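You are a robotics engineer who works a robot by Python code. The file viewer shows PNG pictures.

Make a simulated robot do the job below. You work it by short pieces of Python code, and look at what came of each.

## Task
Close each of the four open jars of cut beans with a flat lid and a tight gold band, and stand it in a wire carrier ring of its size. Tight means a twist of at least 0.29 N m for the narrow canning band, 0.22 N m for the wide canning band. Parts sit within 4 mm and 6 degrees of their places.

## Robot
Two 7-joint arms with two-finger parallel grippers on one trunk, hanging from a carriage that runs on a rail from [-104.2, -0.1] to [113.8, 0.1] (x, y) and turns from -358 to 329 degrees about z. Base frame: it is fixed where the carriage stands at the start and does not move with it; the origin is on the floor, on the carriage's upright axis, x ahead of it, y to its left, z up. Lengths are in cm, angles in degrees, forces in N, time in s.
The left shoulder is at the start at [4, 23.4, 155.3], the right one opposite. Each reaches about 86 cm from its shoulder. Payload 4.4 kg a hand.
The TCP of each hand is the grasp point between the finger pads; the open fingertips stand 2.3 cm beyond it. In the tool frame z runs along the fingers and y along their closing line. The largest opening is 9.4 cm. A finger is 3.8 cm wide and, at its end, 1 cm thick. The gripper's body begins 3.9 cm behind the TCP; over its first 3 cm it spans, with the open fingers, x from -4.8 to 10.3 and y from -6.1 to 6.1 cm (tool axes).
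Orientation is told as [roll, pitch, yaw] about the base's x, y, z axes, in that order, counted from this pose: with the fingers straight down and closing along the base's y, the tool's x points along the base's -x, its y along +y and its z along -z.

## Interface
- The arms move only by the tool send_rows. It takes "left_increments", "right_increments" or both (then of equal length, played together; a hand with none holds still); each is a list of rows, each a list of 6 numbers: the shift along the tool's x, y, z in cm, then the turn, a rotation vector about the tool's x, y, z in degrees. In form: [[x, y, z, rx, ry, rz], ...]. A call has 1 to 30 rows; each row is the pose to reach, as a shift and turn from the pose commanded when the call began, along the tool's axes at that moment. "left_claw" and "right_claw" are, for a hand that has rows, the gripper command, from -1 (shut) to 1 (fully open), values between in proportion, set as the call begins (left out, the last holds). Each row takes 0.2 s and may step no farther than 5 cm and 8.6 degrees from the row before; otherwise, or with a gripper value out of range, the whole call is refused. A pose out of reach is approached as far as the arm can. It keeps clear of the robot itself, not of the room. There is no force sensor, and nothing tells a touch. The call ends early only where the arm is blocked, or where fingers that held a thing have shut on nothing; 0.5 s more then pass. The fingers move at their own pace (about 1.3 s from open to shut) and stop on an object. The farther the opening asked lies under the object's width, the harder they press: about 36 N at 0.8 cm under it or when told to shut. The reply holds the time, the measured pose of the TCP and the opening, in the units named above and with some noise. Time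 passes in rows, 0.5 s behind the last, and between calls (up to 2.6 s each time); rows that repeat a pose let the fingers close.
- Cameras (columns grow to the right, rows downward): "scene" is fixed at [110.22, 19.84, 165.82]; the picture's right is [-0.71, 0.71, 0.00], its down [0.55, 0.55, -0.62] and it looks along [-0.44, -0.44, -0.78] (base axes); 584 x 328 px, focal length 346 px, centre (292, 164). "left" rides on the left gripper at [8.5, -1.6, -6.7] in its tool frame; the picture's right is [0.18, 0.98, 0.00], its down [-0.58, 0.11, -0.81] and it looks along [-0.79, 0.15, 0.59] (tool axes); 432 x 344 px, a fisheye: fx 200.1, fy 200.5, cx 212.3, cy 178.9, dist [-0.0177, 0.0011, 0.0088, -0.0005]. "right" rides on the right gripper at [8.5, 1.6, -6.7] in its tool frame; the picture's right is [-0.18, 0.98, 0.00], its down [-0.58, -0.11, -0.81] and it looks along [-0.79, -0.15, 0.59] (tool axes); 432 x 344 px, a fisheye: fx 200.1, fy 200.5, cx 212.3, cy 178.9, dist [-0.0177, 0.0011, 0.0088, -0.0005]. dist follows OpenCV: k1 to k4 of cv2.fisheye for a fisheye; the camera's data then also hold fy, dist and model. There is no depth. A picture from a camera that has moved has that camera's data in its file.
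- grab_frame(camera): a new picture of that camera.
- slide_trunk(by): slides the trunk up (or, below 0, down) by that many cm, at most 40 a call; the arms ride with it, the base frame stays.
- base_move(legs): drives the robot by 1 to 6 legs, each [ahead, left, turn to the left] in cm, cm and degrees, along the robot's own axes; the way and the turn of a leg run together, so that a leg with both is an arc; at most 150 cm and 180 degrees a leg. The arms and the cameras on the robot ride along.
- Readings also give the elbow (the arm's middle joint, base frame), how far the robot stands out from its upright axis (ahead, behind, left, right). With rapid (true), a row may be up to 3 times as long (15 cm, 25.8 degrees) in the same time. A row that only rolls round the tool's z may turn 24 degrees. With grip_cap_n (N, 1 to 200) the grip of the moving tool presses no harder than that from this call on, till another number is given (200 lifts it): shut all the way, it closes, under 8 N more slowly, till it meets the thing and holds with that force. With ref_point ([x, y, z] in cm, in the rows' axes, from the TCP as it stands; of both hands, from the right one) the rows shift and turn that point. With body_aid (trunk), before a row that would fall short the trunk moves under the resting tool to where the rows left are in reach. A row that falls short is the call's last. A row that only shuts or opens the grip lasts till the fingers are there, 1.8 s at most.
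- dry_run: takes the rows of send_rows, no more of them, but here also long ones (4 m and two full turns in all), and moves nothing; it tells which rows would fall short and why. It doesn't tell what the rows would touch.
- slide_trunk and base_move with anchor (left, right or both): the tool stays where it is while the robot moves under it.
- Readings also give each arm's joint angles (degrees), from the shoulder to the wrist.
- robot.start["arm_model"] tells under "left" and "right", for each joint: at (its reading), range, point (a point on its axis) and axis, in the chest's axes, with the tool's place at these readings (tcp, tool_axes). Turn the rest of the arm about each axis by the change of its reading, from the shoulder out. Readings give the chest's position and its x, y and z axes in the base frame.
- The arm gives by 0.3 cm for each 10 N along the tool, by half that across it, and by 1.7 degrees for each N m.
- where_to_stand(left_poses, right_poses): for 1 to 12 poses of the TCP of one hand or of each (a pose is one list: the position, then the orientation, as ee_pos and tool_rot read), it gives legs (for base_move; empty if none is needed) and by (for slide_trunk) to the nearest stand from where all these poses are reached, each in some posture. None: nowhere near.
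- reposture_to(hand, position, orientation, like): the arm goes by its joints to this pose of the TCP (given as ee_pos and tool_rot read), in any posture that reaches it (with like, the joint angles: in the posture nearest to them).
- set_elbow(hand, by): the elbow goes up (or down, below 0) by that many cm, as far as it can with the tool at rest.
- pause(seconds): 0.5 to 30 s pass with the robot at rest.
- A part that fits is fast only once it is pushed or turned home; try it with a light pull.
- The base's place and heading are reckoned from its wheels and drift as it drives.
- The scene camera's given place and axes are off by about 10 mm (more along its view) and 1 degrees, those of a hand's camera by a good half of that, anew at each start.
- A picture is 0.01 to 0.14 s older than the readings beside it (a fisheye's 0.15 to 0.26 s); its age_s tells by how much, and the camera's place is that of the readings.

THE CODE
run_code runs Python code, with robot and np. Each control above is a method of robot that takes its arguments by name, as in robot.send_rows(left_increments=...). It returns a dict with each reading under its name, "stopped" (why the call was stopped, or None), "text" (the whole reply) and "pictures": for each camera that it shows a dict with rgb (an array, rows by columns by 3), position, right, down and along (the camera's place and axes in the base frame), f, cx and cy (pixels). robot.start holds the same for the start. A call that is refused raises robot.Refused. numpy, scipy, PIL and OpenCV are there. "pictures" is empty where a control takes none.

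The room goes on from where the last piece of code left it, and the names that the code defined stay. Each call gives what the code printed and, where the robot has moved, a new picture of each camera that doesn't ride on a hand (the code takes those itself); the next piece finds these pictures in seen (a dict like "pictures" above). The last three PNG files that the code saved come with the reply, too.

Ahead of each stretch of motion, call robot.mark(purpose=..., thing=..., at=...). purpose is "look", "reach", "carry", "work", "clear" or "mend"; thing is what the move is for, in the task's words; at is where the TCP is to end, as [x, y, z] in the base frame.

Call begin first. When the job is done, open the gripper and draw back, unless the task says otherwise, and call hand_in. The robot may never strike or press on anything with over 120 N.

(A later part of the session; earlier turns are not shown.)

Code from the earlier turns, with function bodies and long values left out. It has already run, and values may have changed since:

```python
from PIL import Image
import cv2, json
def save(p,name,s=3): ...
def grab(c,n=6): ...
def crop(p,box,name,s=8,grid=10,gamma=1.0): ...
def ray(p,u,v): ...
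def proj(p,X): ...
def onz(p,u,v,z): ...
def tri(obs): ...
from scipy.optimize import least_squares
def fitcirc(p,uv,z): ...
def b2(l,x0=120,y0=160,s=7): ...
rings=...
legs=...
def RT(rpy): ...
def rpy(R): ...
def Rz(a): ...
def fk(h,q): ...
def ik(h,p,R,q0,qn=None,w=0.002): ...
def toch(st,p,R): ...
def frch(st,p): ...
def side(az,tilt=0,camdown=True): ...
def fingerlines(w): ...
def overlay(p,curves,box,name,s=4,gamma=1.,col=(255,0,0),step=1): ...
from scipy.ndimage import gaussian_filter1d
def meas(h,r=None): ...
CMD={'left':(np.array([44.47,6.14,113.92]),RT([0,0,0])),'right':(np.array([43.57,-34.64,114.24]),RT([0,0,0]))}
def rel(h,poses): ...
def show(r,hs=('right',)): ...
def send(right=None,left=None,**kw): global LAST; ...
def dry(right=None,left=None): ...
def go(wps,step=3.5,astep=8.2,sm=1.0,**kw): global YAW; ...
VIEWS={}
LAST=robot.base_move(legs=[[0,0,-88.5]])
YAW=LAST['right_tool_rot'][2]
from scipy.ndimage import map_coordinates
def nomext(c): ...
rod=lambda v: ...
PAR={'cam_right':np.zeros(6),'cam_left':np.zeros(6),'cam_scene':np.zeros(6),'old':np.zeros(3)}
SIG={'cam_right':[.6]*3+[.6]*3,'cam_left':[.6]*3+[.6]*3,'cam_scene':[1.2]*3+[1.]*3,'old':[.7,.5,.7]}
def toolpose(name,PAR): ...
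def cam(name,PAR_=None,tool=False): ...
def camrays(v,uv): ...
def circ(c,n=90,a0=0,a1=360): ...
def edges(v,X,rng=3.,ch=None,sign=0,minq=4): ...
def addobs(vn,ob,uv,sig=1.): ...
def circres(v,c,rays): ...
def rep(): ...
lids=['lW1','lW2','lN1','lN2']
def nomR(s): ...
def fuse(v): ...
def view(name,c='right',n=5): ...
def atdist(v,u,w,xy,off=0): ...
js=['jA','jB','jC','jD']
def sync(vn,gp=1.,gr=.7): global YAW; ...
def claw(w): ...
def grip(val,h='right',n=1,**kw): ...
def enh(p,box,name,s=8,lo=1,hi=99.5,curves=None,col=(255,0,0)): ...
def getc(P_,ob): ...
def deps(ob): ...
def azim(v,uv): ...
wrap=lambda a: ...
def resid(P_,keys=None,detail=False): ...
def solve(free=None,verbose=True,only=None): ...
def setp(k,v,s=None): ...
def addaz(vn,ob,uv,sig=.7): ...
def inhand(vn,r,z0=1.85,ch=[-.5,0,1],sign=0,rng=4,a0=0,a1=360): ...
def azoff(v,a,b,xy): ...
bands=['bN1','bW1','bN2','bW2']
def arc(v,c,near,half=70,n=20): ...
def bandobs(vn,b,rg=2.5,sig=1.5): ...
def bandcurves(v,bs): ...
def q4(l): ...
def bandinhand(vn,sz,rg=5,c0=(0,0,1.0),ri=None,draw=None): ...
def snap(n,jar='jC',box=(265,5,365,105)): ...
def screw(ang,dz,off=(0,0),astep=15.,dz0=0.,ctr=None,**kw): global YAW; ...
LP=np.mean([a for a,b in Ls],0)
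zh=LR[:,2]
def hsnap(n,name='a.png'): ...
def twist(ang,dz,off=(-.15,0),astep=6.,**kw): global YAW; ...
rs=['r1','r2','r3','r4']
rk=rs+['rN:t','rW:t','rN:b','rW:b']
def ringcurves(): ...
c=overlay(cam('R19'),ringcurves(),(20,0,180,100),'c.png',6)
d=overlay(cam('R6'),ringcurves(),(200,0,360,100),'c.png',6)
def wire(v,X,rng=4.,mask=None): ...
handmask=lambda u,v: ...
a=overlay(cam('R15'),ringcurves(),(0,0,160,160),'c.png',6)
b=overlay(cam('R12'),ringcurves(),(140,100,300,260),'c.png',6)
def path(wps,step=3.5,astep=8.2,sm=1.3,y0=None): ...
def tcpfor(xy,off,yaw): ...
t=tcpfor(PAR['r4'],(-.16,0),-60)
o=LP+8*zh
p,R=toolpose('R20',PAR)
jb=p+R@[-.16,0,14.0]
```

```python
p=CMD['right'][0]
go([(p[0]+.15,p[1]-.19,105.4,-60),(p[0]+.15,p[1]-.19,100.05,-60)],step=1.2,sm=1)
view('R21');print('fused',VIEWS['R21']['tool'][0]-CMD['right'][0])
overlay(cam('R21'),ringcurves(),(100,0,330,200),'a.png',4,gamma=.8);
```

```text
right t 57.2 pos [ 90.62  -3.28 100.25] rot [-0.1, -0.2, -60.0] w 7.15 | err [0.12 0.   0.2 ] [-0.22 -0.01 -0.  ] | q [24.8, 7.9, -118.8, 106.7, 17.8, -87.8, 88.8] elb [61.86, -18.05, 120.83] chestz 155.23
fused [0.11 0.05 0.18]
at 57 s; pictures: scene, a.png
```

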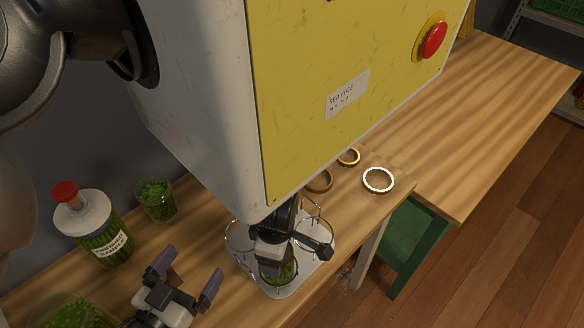

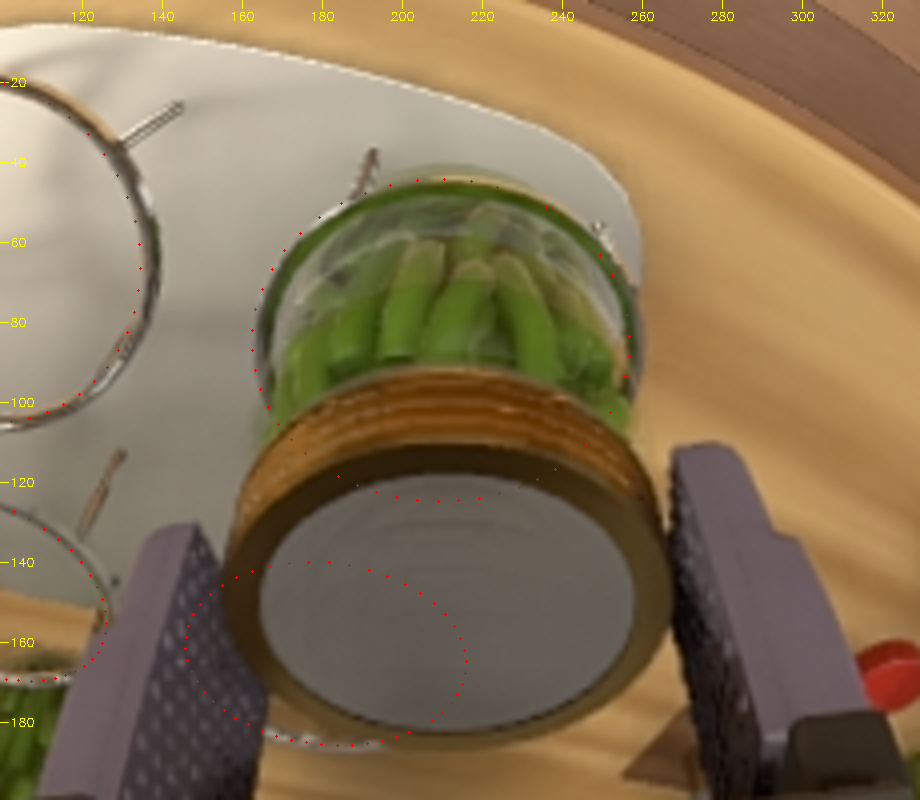

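```python
for vn,l in(('R3',b2([(450,450),(700,406),(760,400),(960,381),(1080,375)],0,0,3)),('R6',b2([(100,320),(400,426),(560,497)],0,0,4)),('R0',[(163,55),(177,98),(192,140),(205,178)]),('S0',[(297,102),(200,162),(0,297)])):
    print(vn,[onz(cam(vn),*u,85.65)[:2] for u in l])
def skel(r,h):
    q=r[h+'_joint angles'];p,R,pts=fk(h,q);A=np.array(r['chest axes']).T if False else np.array(r['chest axes']);c=np.array(r['chest position'])
    return pts@A+c,p@A+c
def wristcyl(r,h,rad=4.3,hl=4.5):
    pts,p=skel(r,h);P_,R_=meas(h,r);w=P_-16.2*R_[:,2];q=np.array(r[h+'_joint angles']);a=np.cross(R_[:,2],pts[5]-pts[4]);a/=np.linalg.norm(a);b=np.cross(a,R_[:,2]);t=np.linspace(0,2*np.pi,50)[:,None]
    return [w+s*hl*a+rad*(np.cos(t)*b+np.sin(t)*R_[:,2]) for s in(-1,1)]+[np.array([w+s*a for s in np.arange(-8,8.1,1)])]
o=PAR['old'];Q=rod([0,0,o[2]]);tf=lambda X:(X-[88,0,0])@Q.T+[88+o[0],o[1],0]
overlay(cam('S0'),[tf(c) for c in wristcyl(robot.start,'left')],(440,5,540,100),'a.png',10,gamma=.6);
VIEWS['S16'];crop(VIEWS['S16'],(90,135,230,300),'b.png',6,gamma=.5);
```

```text
R3 [array([ 47.66, -44.17]), array([ 68.11, -43.86]), array([ 72.62, -44.02]), array([ 88.84, -44.  ]), array([100.9 , -44.05])]
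R6 [array([ 63.84, -44.38]), array([ 81.15, -43.86]), array([ 89.22, -44.11])]
R0 [array([ 43.81, -43.44]), array([ 53.63, -43.71]), array([ 65.8 , -43.81]), array([ 81.5 , -44.16])]
S0 [array([ 44.06, -43.08]), array([ 83.44, -44.76]), array([138.91, -44.33])]
at 57 s; pictures: a.png, b.png
```

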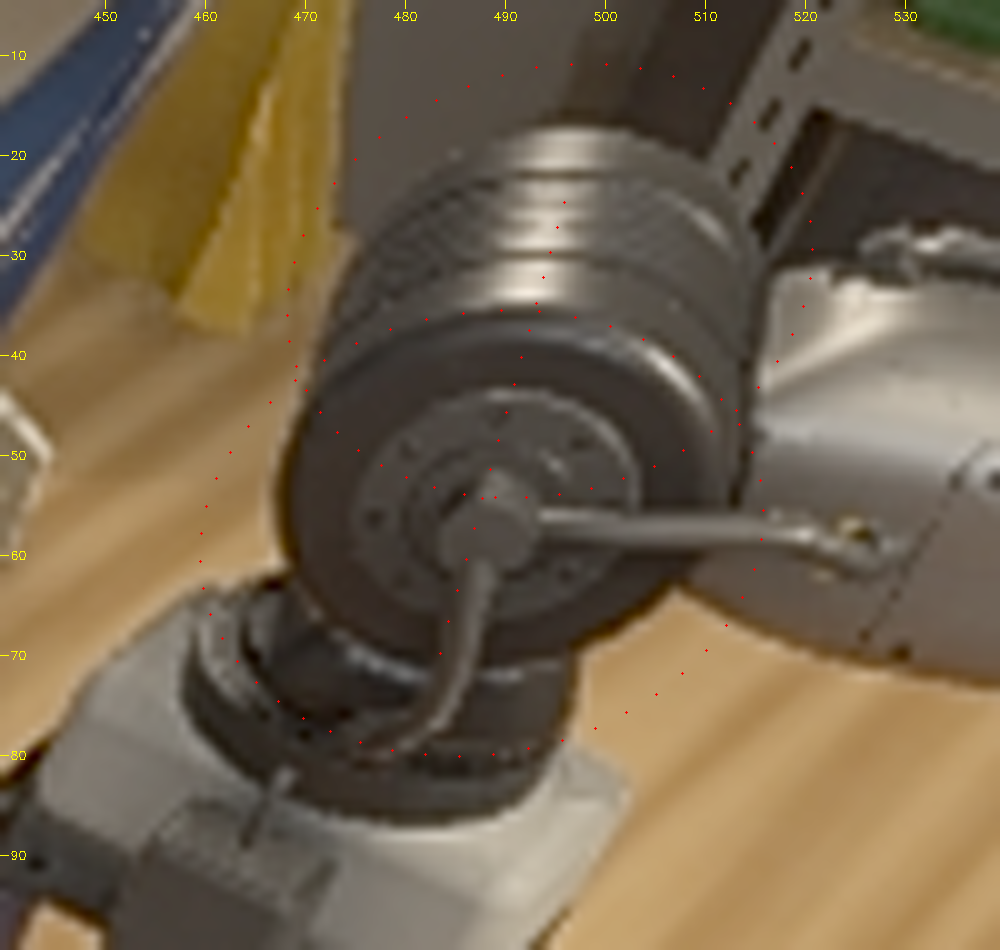

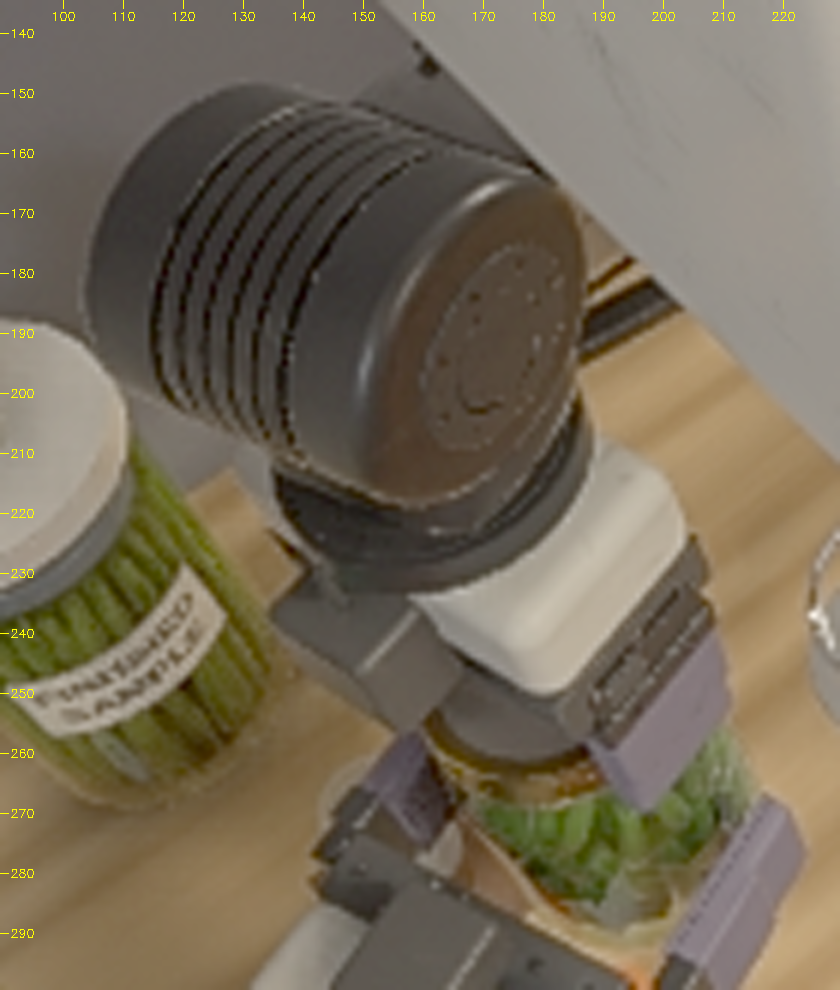

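```python
robot.mark(purpose='clear',thing='closed narrow jar',at=[90.5,-3.3,104])
grip(1)
view('R22')
robot.mark(purpose='reach',thing='wide flat lid',at=[64.26,-37.35,90.25])
p=CMD['right'][0]
go([(p[0],p[1],104.5,-61),(64.3,-36.5,103.5,-88),(64.26,-37.35,92.2,-90)],step=3.8)
view('R23');view('S23','scene')
overlay(cam('R23'),[circ(PAR[k],60) for k in lids],(0,0,432,290),'a.png',4,gamma=.7);
overlay(cam('S23'),ringcurves(),(225,190,335,305),'b.png',6,gamma=.8);
```

```text
right t 58.0 pos [90.48 -3.46 99.82] rot [-0.1, -0.2, -60.0] w 9.36 | err [-0.02 -0.18 -0.23] [-0.22 -0.01 -0.  ] | q [24.8, 8.0, -118.8, 106.2, 17.8, -87.3, 88.6] elb [61.8, -18.03, 120.55] chestz 155.2
right t 62.1 pos [ 64.16 -37.35  91.96] rot [0.1, -0.1, -90.1] w 9.36 | err [-0.1   0.   -0.24] [-0.1 -0.1 -0.1] | q [42.7, 36.0, -102.1, 79.9, 49.4, -48.7, 63.9] elb [44.29, -24.67, 131.02] chestz 155.21
at 62 s; pictures: scene, a.png, b.png
```

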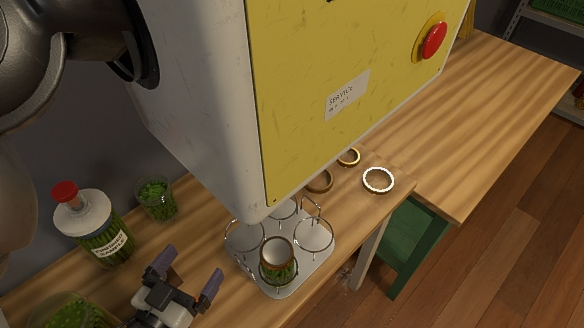

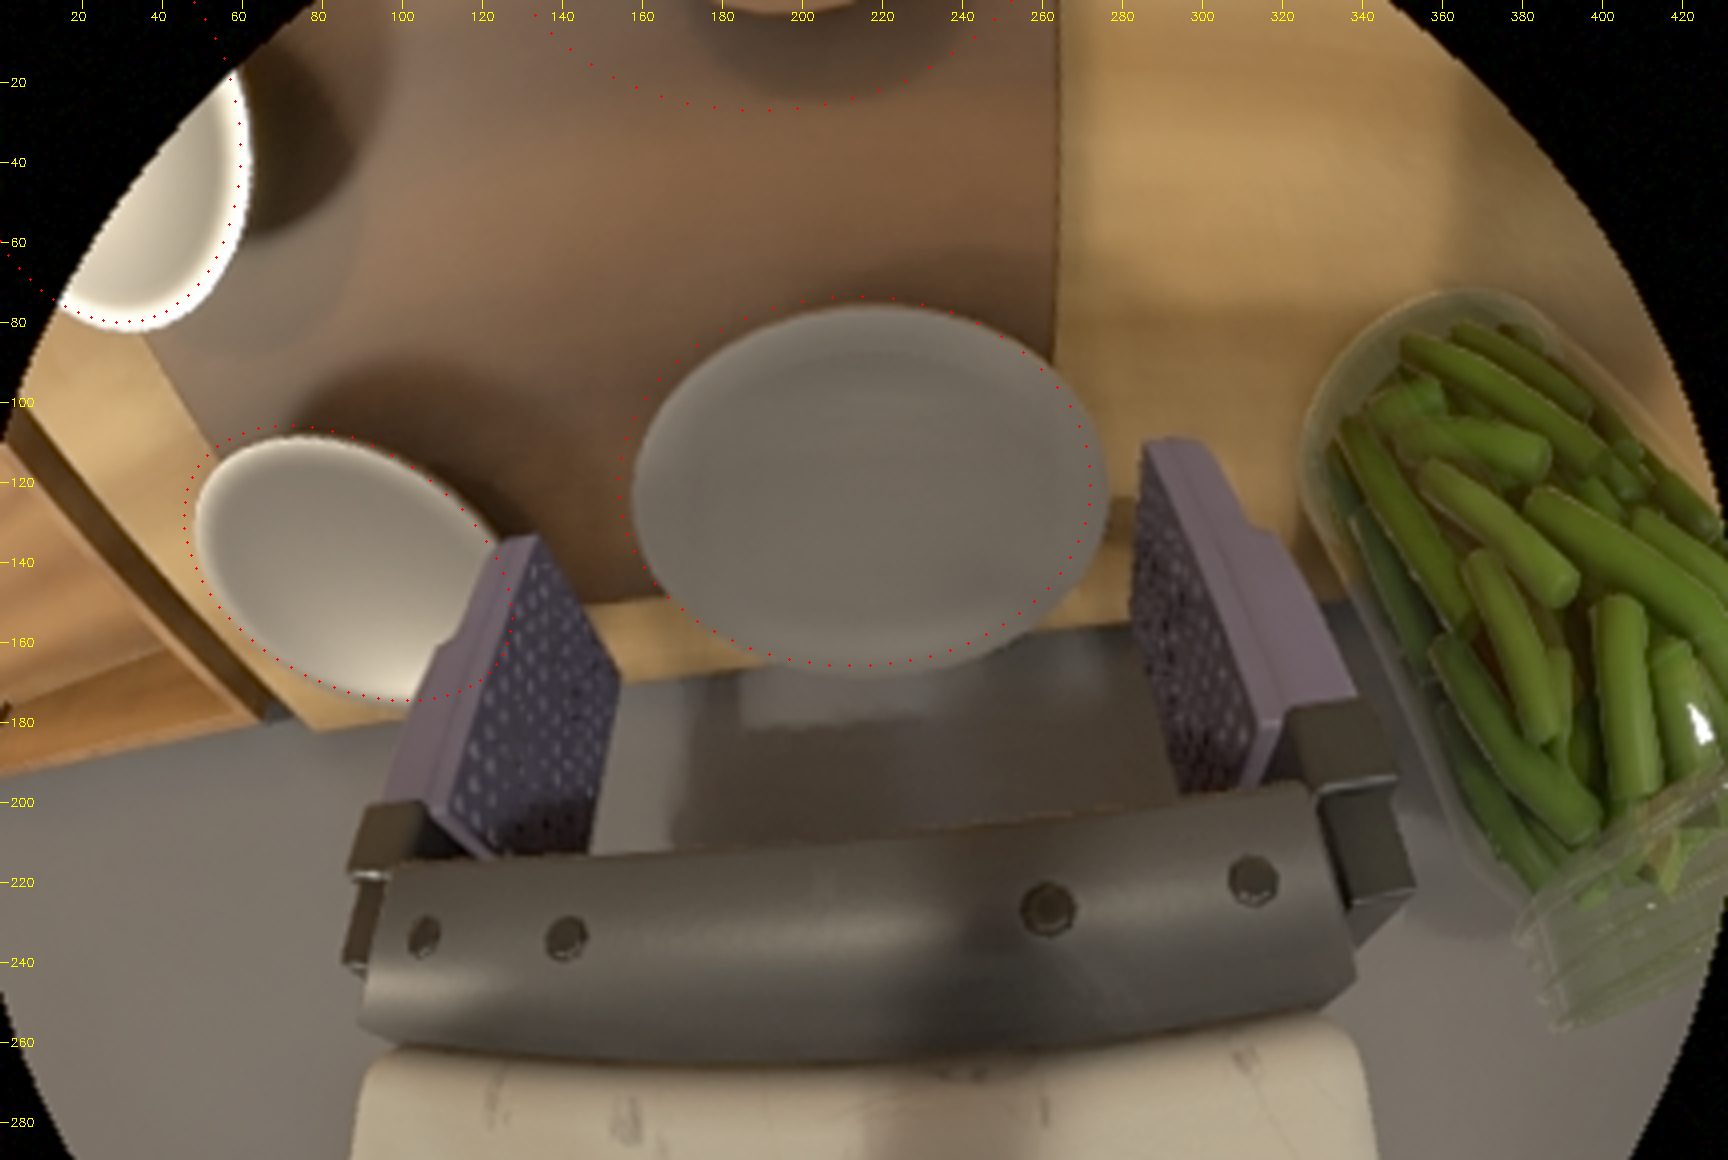

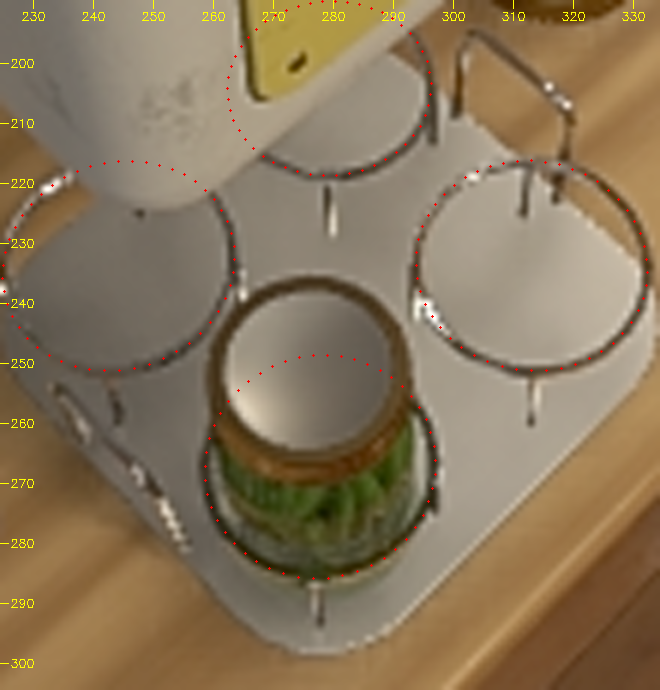

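```python
def localize(vn,s=(.2,.2,.15,.15,.15,.2)):
    SIG['v_'+vn]=list(s);solve(['v_'+vn])
for rg in(6,2):
    addobs('R23','lW2',edges(cam('R23'),circ(PAR['lW2'],50),rg,ch=[-.4,0,1],sign=-1,minq=2))
    addobs('R23','lW1',edges(cam('R23'),circ(PAR['lW1'],30,10,250),rg,ch=[0,0,1],sign=-1),1.5)
    addobs('R23','lN1',edges(cam('R23'),circ(PAR['lN1'],30),rg,ch=[0,0,1],sign=-1),1.5)
    localize('R23')
addobs('R23','jA:b',q4([(1303,490),(1305,425),(1335,355),(1400,305),(1470,288),(1525,298)]))
addaz('R23','jA',q4([(1325,560),(1640,392)]),1.)
solve(only=['cam_right','v_R23','jA']+lids)
print(toolpose('R23',PAR)[0],CMD['right'][0])
def jac(q):
    p,R,_=fk('right',q);J=np.zeros((6,7))
    for i in range(7):
        d=np.array(q,float);d[i]+=.05;p2,R2,_=fk('right',d);J[:3,i]=(p2-p)/.05;J[3:,i]=cv2.Rodrigues(R2@R.T)[0].ravel()/.05
    return p,R,J
STN=(87.85,-90.5,155.23)
def simq(ps,q=None):
    q=np.array(LAST['right_joint angles'] if q is None else q,float);ymin=0
    for p,R in ps:
        pc,Rc=toch(STN,p,R)
        for _ in range(3):
            a,b,J=jac(q);q+=np.linalg.pinv(J)@np.r_[pc-a,cv2.Rodrigues(Rc@b.T)[0].ravel()]
        e=frch(STN,fk('right',q)[2][3]);ymin=min(ymin,e[1])
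    return q.round(0),e.round(1),round(ymin,1)
def lin(wps): 
    W=np.array(wps,float);return [(w[:3],RT([0,0,w[3]])) for a,b in zip(W[:-1],W[1:]) for w in np.linspace(a,b,10)]
print(simq(lin([(90.5,-3.3,100,-60),(90.5,-3.3,104.5,-61),(64.3,-36.5,103.5,-88),(64.26,-37.35,92.2,-90)]),[24.8, 8.0, -118.8, 106.2, 17.8, -87.3, 88.6]))
print(simq(lin([(93.3,-27.3,100,-45),(93.3,-27.3,103.5,-42),(80,-15,102,-3),(64.7,-1.1,98,36),(64.7,-1.1,92.5,40)]),[0.5, -2.9, -49.8, 89.9, -1.8, -92.5, 4.2]))
print(simq(lin([(64.26,-37.35,92.2,-90),(64.3,-36.5,103.5,-88),(79.2,-27.2,103,-57),(79.2,-27.2,100,-57)])))
```

```text
cam_right [ 0.19  0.05 -0.47 -0.17 -0.29 -0.03] +- [0.06 0.04 0.07 0.11 0.15 0.15]
lW1 [ 53.32 -36.42  88.43   4.12] +- [0.1  0.1  0.11 0.03]
lW2 [ 64.33 -37.4   88.44   4.16] +- [0.08 0.1  0.11 0.02]
lN1 [ 54.23 -26.08  88.5    3.33] +- [0.08 0.09 0.1  0.02]
lN2 [ 65.22 -27.06  88.45   3.35] +- [0.07 0.08 0.11 0.02]
jA [ 77.36 -38.13] +- [0.11 0.12]
v_R23 [-0.2   0.14 -0.08  0.01 -0.01 -0.12] +- [0.08 0.08 0.08 0.14 0.14 0.16]
[ 63.94 -37.18  91.95] [ 64.26 -37.35  92.2 ]
(array([  43.,   36., -102.,   80.,   50.,  -49.,   64.]), array([ 44.5, -24.9, 131.3]), np.float64(-25.0))
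(array([-12.,  48., -79., 107.,  -4., -59., -46.]), array([ 38.7,   1.4, 128.3]), np.float64(-6.3))
(array([  46.,   27., -110.,  105.,   38.,  -68.,   62.]), array([ 49.8, -28.1, 130.5]), np.float64(-28.8))
at 62 s; pictures: none, as the robot has not moved
```

```python
sync('R23',1,.5)
go([(64.33,-37.35,90.38,-90)],step=1.2,sm=.6)
grip(-1,grip_cap_n=10)
view('R24');print(inhand('R24',4.15,ch=None,z0=1.75)[0])
overlay(cam('R24'),[circ(PAR['lW2'],60)],(110,70,330,230),'a.png',5,gamma=.7);
if 7.7<LAST['right_gripper_width']<8.6:
    robot.mark(purpose='carry',thing='wide flat lid',at=[79.25,-27.25,99.4])
    w=[(64.35,-37.2,103.5,-85),(79.25,-27.25,104,-57),(79.25,-27.25,102.5,-57)];print(simq(path(w)))
    go(w,step=3.2)
    view('R25');view('L25','left')
    jc=lambda j,ks='oib',n=50:[circ(getc(PAR,j+':'+k),n) for k in ks]
    enh(cam('R25'),(140,20,290,200),'b.png',6,curves=jc('jB'));
    enh(cam('L25'),(215,0,315,75),'c.png',12,curves=jc('jB','o')+jc('jA','o'));
```

```text
sync R23 [-0.32  0.17 -0.25] [-0.16 -0.06 -0.15]
right t 63.1 pos [ 64.54 -37.66  90.49] rot [0.0, -0.2, -90.1] w 9.36 | err [ 0.21 -0.31  0.11] [-0.2  0.  -0.1] | q [41.6, 33.7, -101.9, 75.6, 50.0, -47.1, 62.4] elb [46.08, -24.84, 130.06] chestz 155.21
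right t 64.5 pos [ 64.55 -37.65  90.47] rot [0.0, -0.2, -90.1] w 8.19 | err [ 0.22 -0.3   0.09] [-0.2  0.  -0.1] | q [41.6, 33.7, -101.9, 75.6, 50.0, -47.1, 62.4] elb [46.08, -24.84, 130.06] chestz 155.21
[ 0.1  -0.02  1.88  4.15]
(array([  48.,   28., -109.,  109.,   39.,  -71.,   63.]), array([ 49.2, -28.6, 131.5]), np.float64(-28.7))
right t 67.4 pos [ 79.55 -27.65 102.72] rot [0.1, -0.2, -57.3] w 8.15 | err [ 0.3  -0.4   0.22] [-0.11 -0.19 -0.3 ] | q [48.6, 27.5, -109.5, 108.7, 39.5, -71.2, 63.6] elb [49.57, -28.7, 131.45] chestz 155.22
at 67 s; pictures: scene, a.png, b.png, c.png
```

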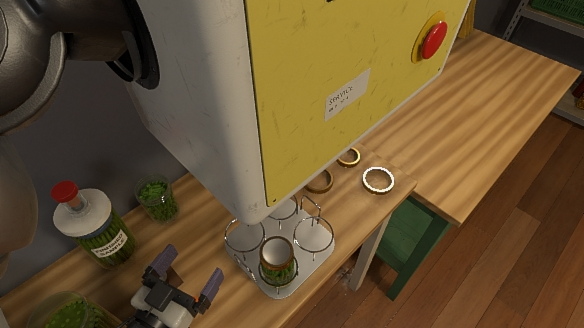

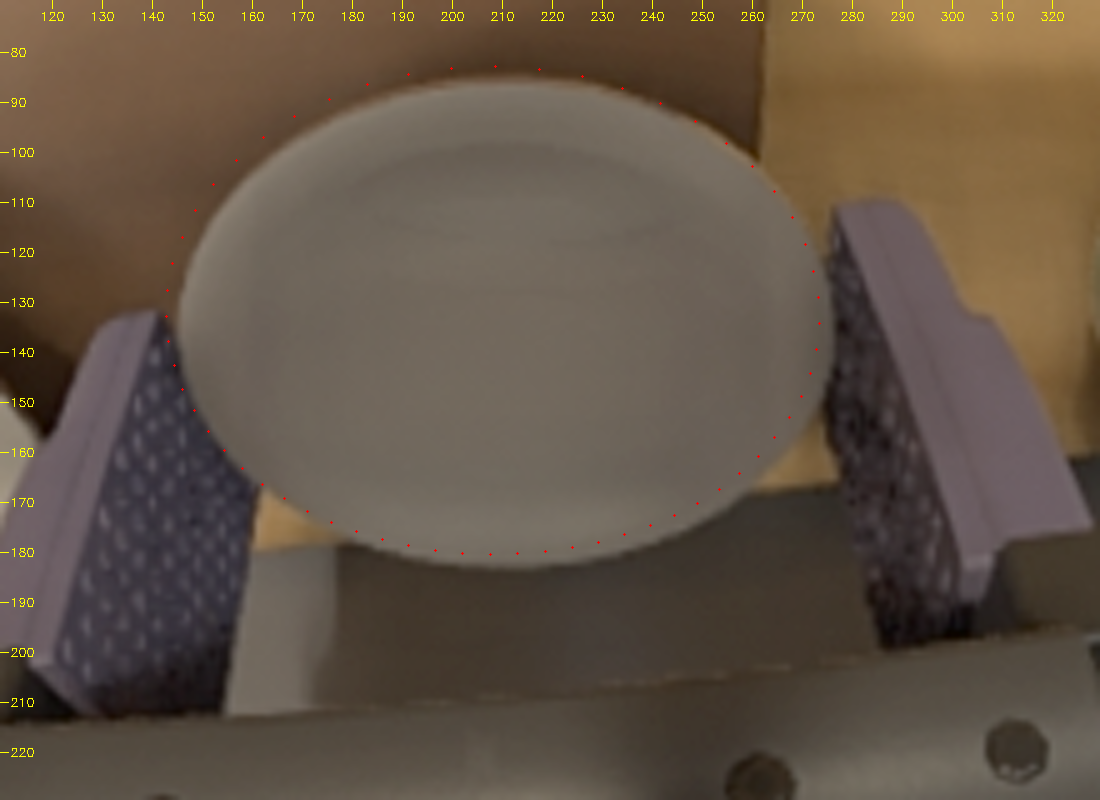

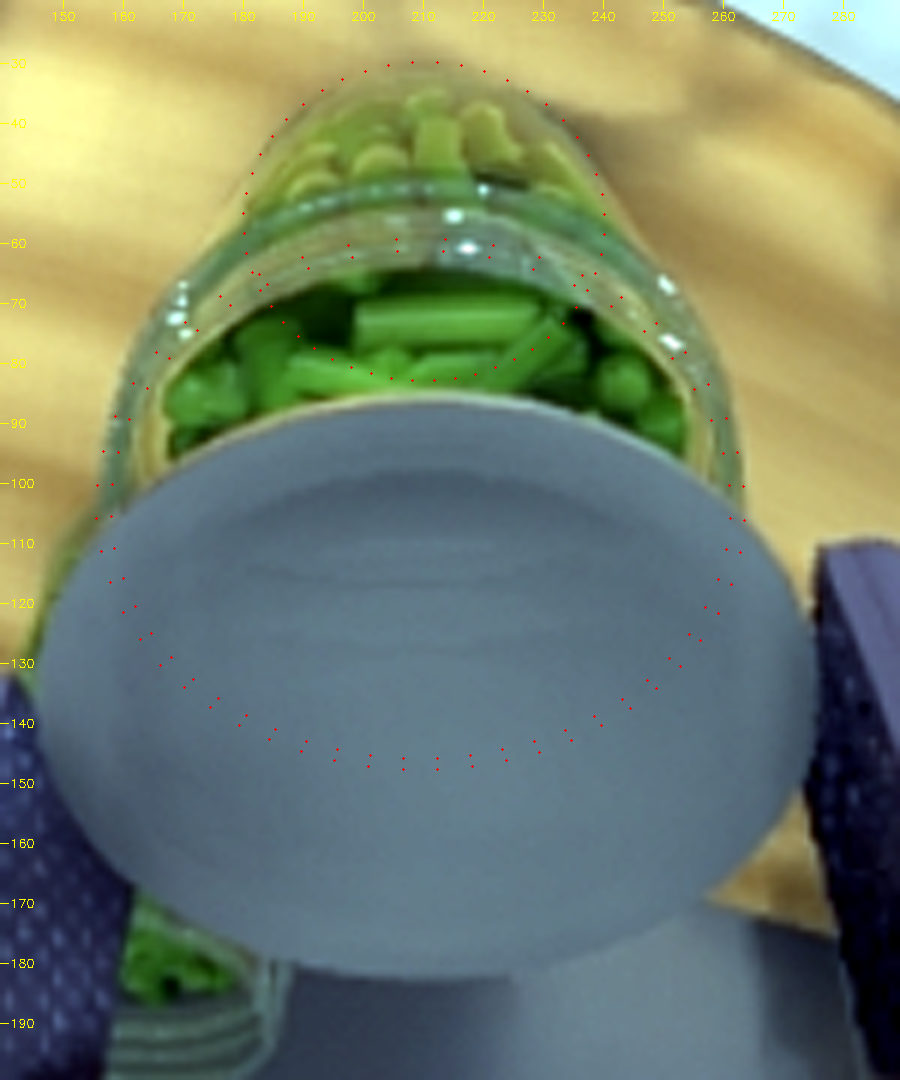

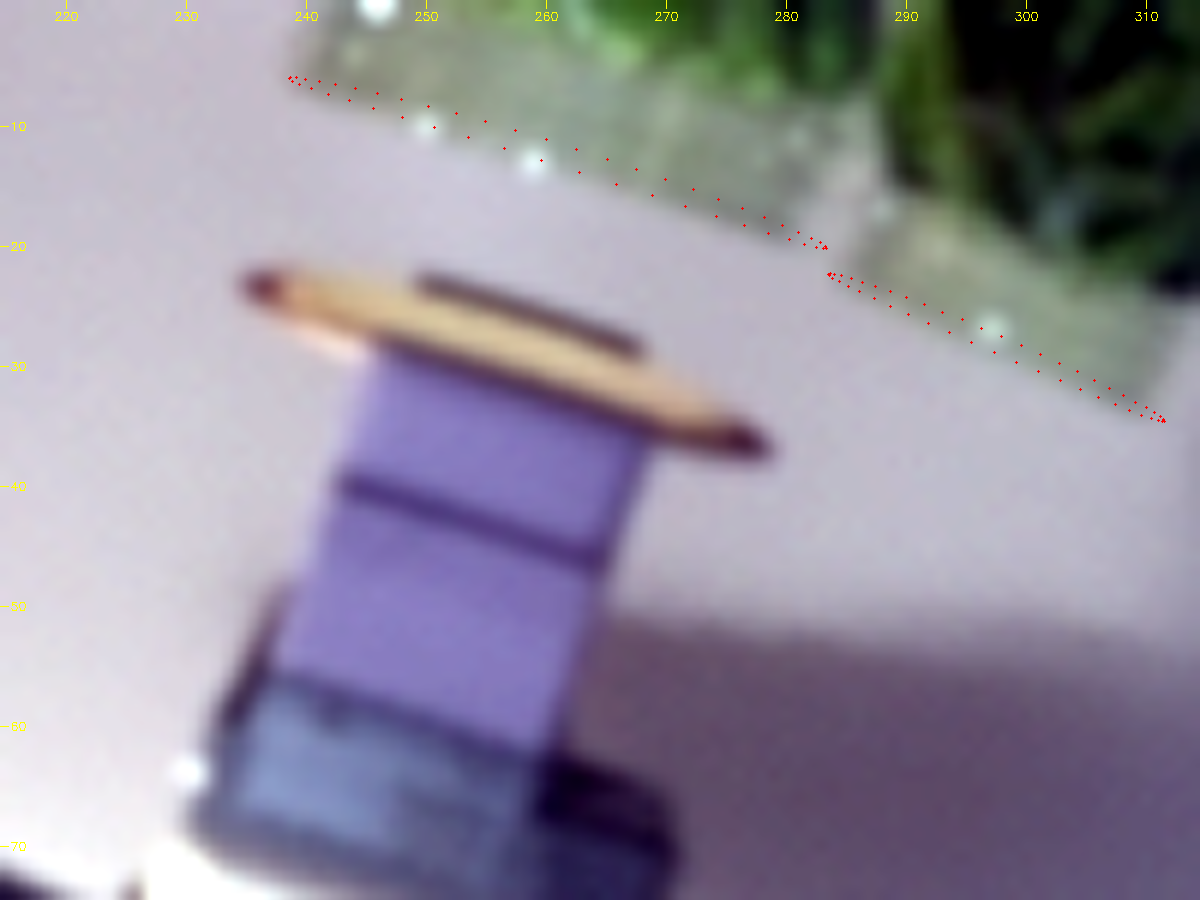

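```python
l=cam('L25');v=cam('R25')
print('lid-jar L',azoff(l,[(234.2,23.3),(279.3,37)],[(238,6),(282,20)],PAR['jB']),'R',azoff(v,[(145.7,135),(276.3,135)],[(156.4,98),(263.5,98)],PAR['jB']))
print('z',[atdist(l,*u,PAR['jB'])[2] for u in[(234.2,23.3),(279.3,37),(238,6.5),(282,20.3)]])
def fitxy(v,uv,z,r,x0): ry=camrays(v,uv);return least_squares(lambda q:circres(v,np.r_[q,z,r],ry),x0[:2],loss='cauchy').x
uv=b2([(165,415),(190,362),(250,312),(330,278),(420,266),(510,276),(590,308),(655,360),(685,420)],140,20,6)
ry=camrays(v,uv);print(least_squares(lambda q:circres(v,np.r_[q[:2],97.5,q[2]],ry),[79,-27,3.7]).x, fitxy(v,uv,97.5,3.7,PAR['jB']))
c=inhand('R25',4.15,ch=None,z0=1.85)[0];p,R=toolpose('R25',PAR);print(c,p+R@c[:3],p)
im=np.mean([VIEWS[k]['rgb'].astype(float) for k in('L16','L17','L25')],0)
q=dict(l);q['rgb']=im;enh(q,(225,0,335,45),'c.png',14,lo=35,hi=99);
```

```text
lid-jar L [ 0.2  -0.31] R [0.07 0.03]
z [np.float64(101.04971480485489), np.float64(100.92575963073965), np.float64(97.68507739015945), np.float64(97.69106331863588)]
[ 79.18 -26.92   3.4 ] [ 79.31 -27.24]
[ 0.14 -0.02  1.88  4.15] [ 79.47 -27.51 100.82] [ 79.56 -27.62 102.71]
at 67 s; pictures: c.png
```

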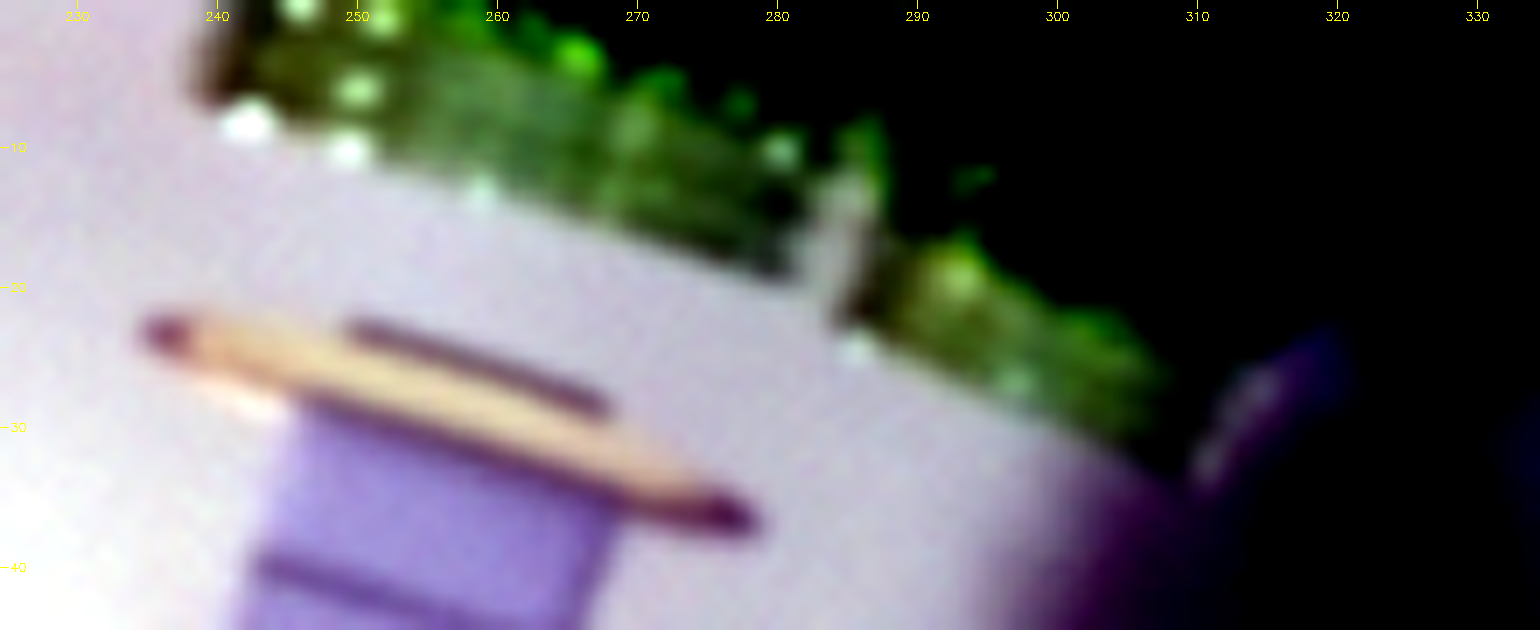

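```python
sync('R25',1,.5)
p=CMD['right'][0]
go([(p[0]-.23,p[1]+.28,p[2]-1.5,-57),(p[0]-.23,p[1]+.28,p[2]-3.1,-57)],step=1.1,sm=1)
snap(26,box=(220,0,320,75))
```

```text
sync R25 [ 0.31 -0.37  0.21] [-0.18 -0.11 -0.26]
right t 68.8 pos [ 79.39 -27.34  99.91] rot [0.6, -0.2, -56.7] w 8.15 | err [ 0.06 -0.    0.3 ] [ 0.16 -0.61  0.3 ] | q [46.2, 26.7, -109.8, 104.1, 38.3, -67.5, 61.6] elb [49.86, -27.84, 130.14] chestz 155.24
fused err [0.05 0.04 0.32] [ 0.19 -0.66  0.33]
at 69 s; pictures: scene
```

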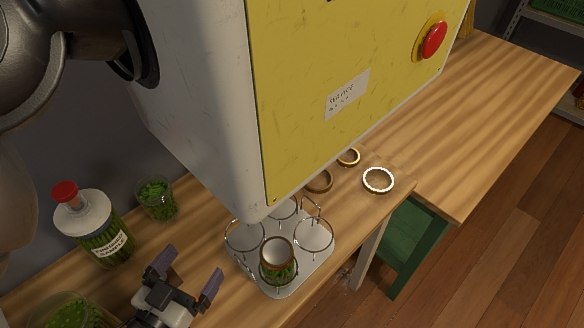

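```python
enh(cam('R26'),(125,25,300,200),'b.png',6);
enh(cam('L26'),(220,0,320,60),'c.png',12);
print(inhand('R26',4.15,ch=None,z0=1.85)[0])
```

```text
[ 0.15 -0.02  1.87  4.15]
at 69 s; pictures: b.png, c.png
```

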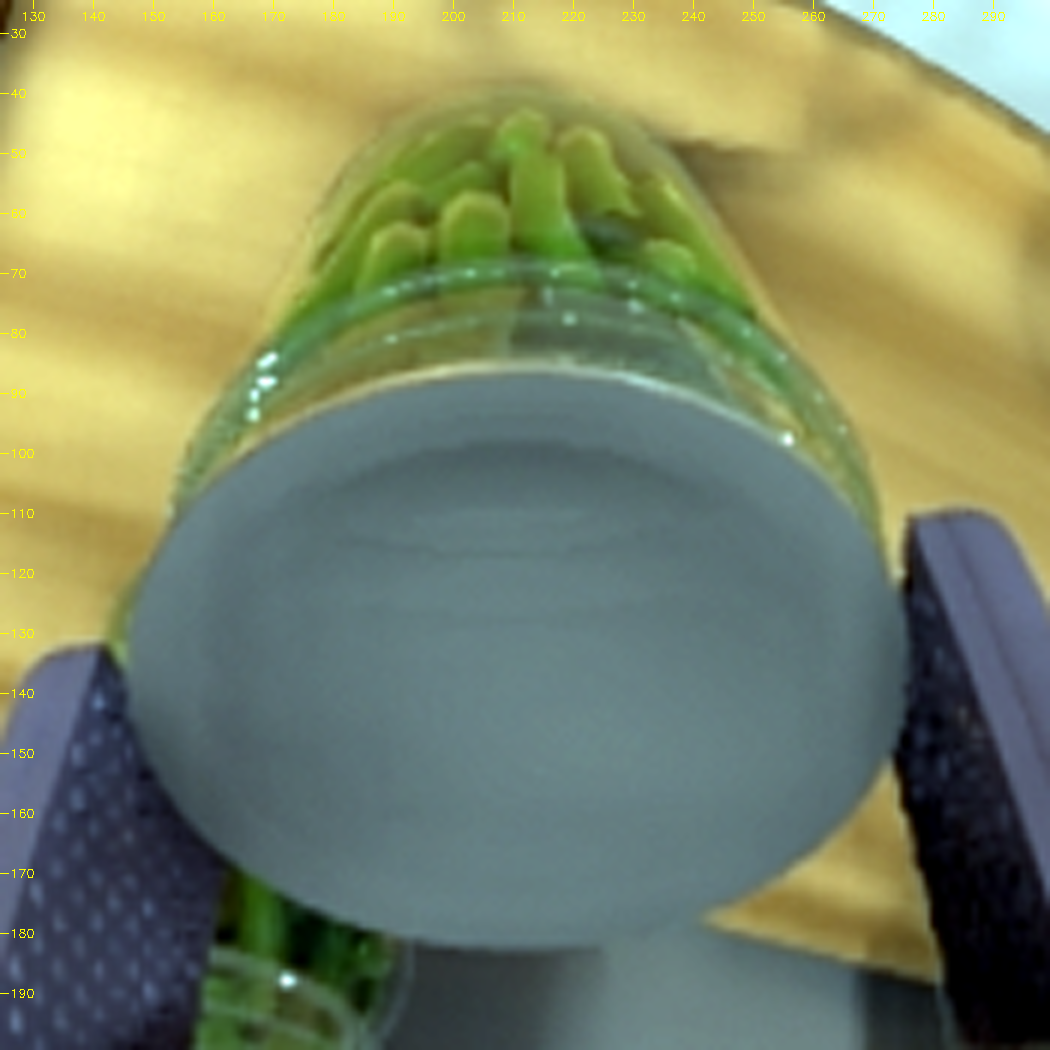

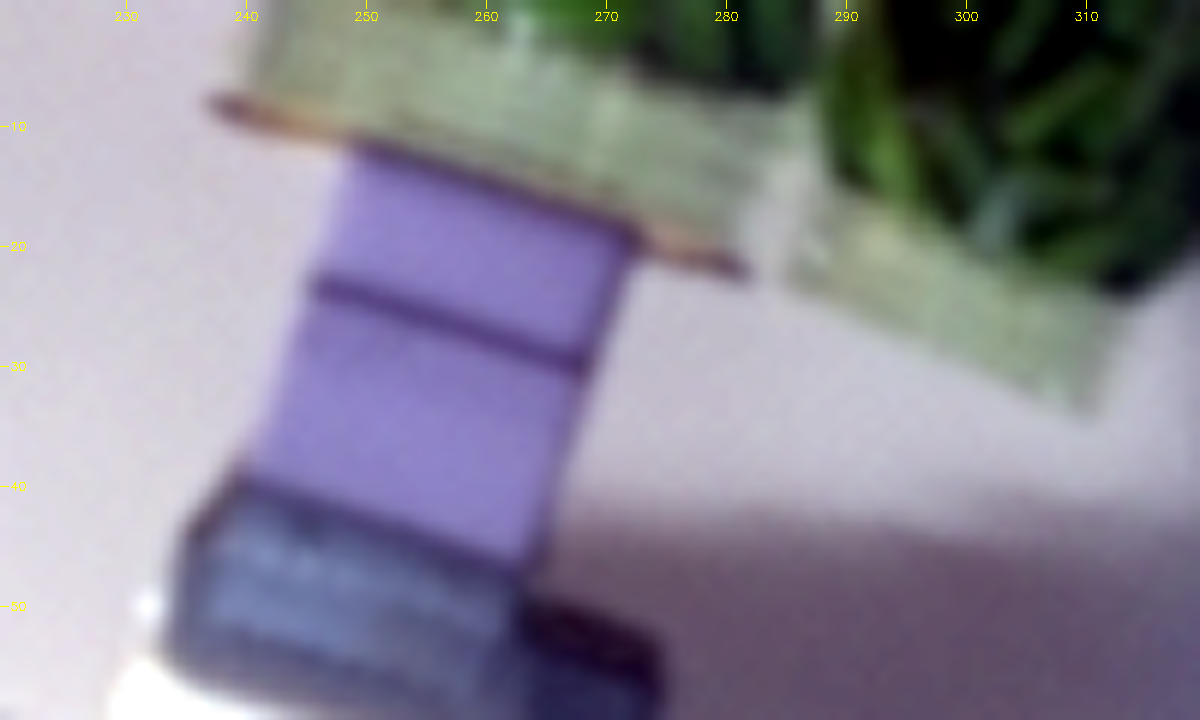

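```python
p,R=CMD['right']
robot.mark(purpose='clear',thing='wide flat lid',at=list(map(float,p+[0,0,.3])))
q=p+[0,0,.3]+.06*R[:,1]
send(right=[(q,R),(q+[0,0,.02],R)],right_claw=1)
view('R27');view('L27','left')
enh(cam('R27'),(125,25,300,200),'b.png',6);
enh(cam('L27'),(220,0,320,60),'c.png',12);
print(inhand('R27',4.15,ch=None,z0=2.25)[0])
w=[(79.3,-27.3,102.5,-52),(64.2,-15.1,101,-5),(64.2,-15.1,91,25)];print(simq(path(w)))
print(simq(path(w+[(64.2,-15.1,102,50),(79.3,-27.3,103,100),(79.3,-27.3,99,100)])))
print(simq(path(w+[(64.2,-15.1,102,50),(79.3,-27.3,103,120),(79.3,-27.3,99,120)])))
```

```text
right t 69.6 pos [ 79.37 -27.33  99.89] rot [0.2, 0.2, -56.7] w 9.37 | err [-0.02 -0.03 -0.04] [ 0.28 -0.06  0.3 ] | q [46.3, 26.5, -109.9, 104.0, 38.5, -68.2, 61.6] elb [49.59, -27.96, 130.37] chestz 155.21
[ 0.21 -0.08  2.1   4.15]
(array([  49.,   31., -144.,  101.,   13.,  -46.,   10.]), array([ 46.2, -26.9, 131.8]), np.float64(-28.7))
(array([  77.,   -8., -163.,  103.,   38.,  -32.,  -40.]), array([ 70.1, -39.3, 144.2]), np.float64(-40.2))
(array([  79.,  -14., -168.,  103.,   32.,  -27.,  -48.]), array([ 73.9, -38.8, 145.3]), np.float64(-40.2))
at 70 s; pictures: scene, b.png, c.png
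```

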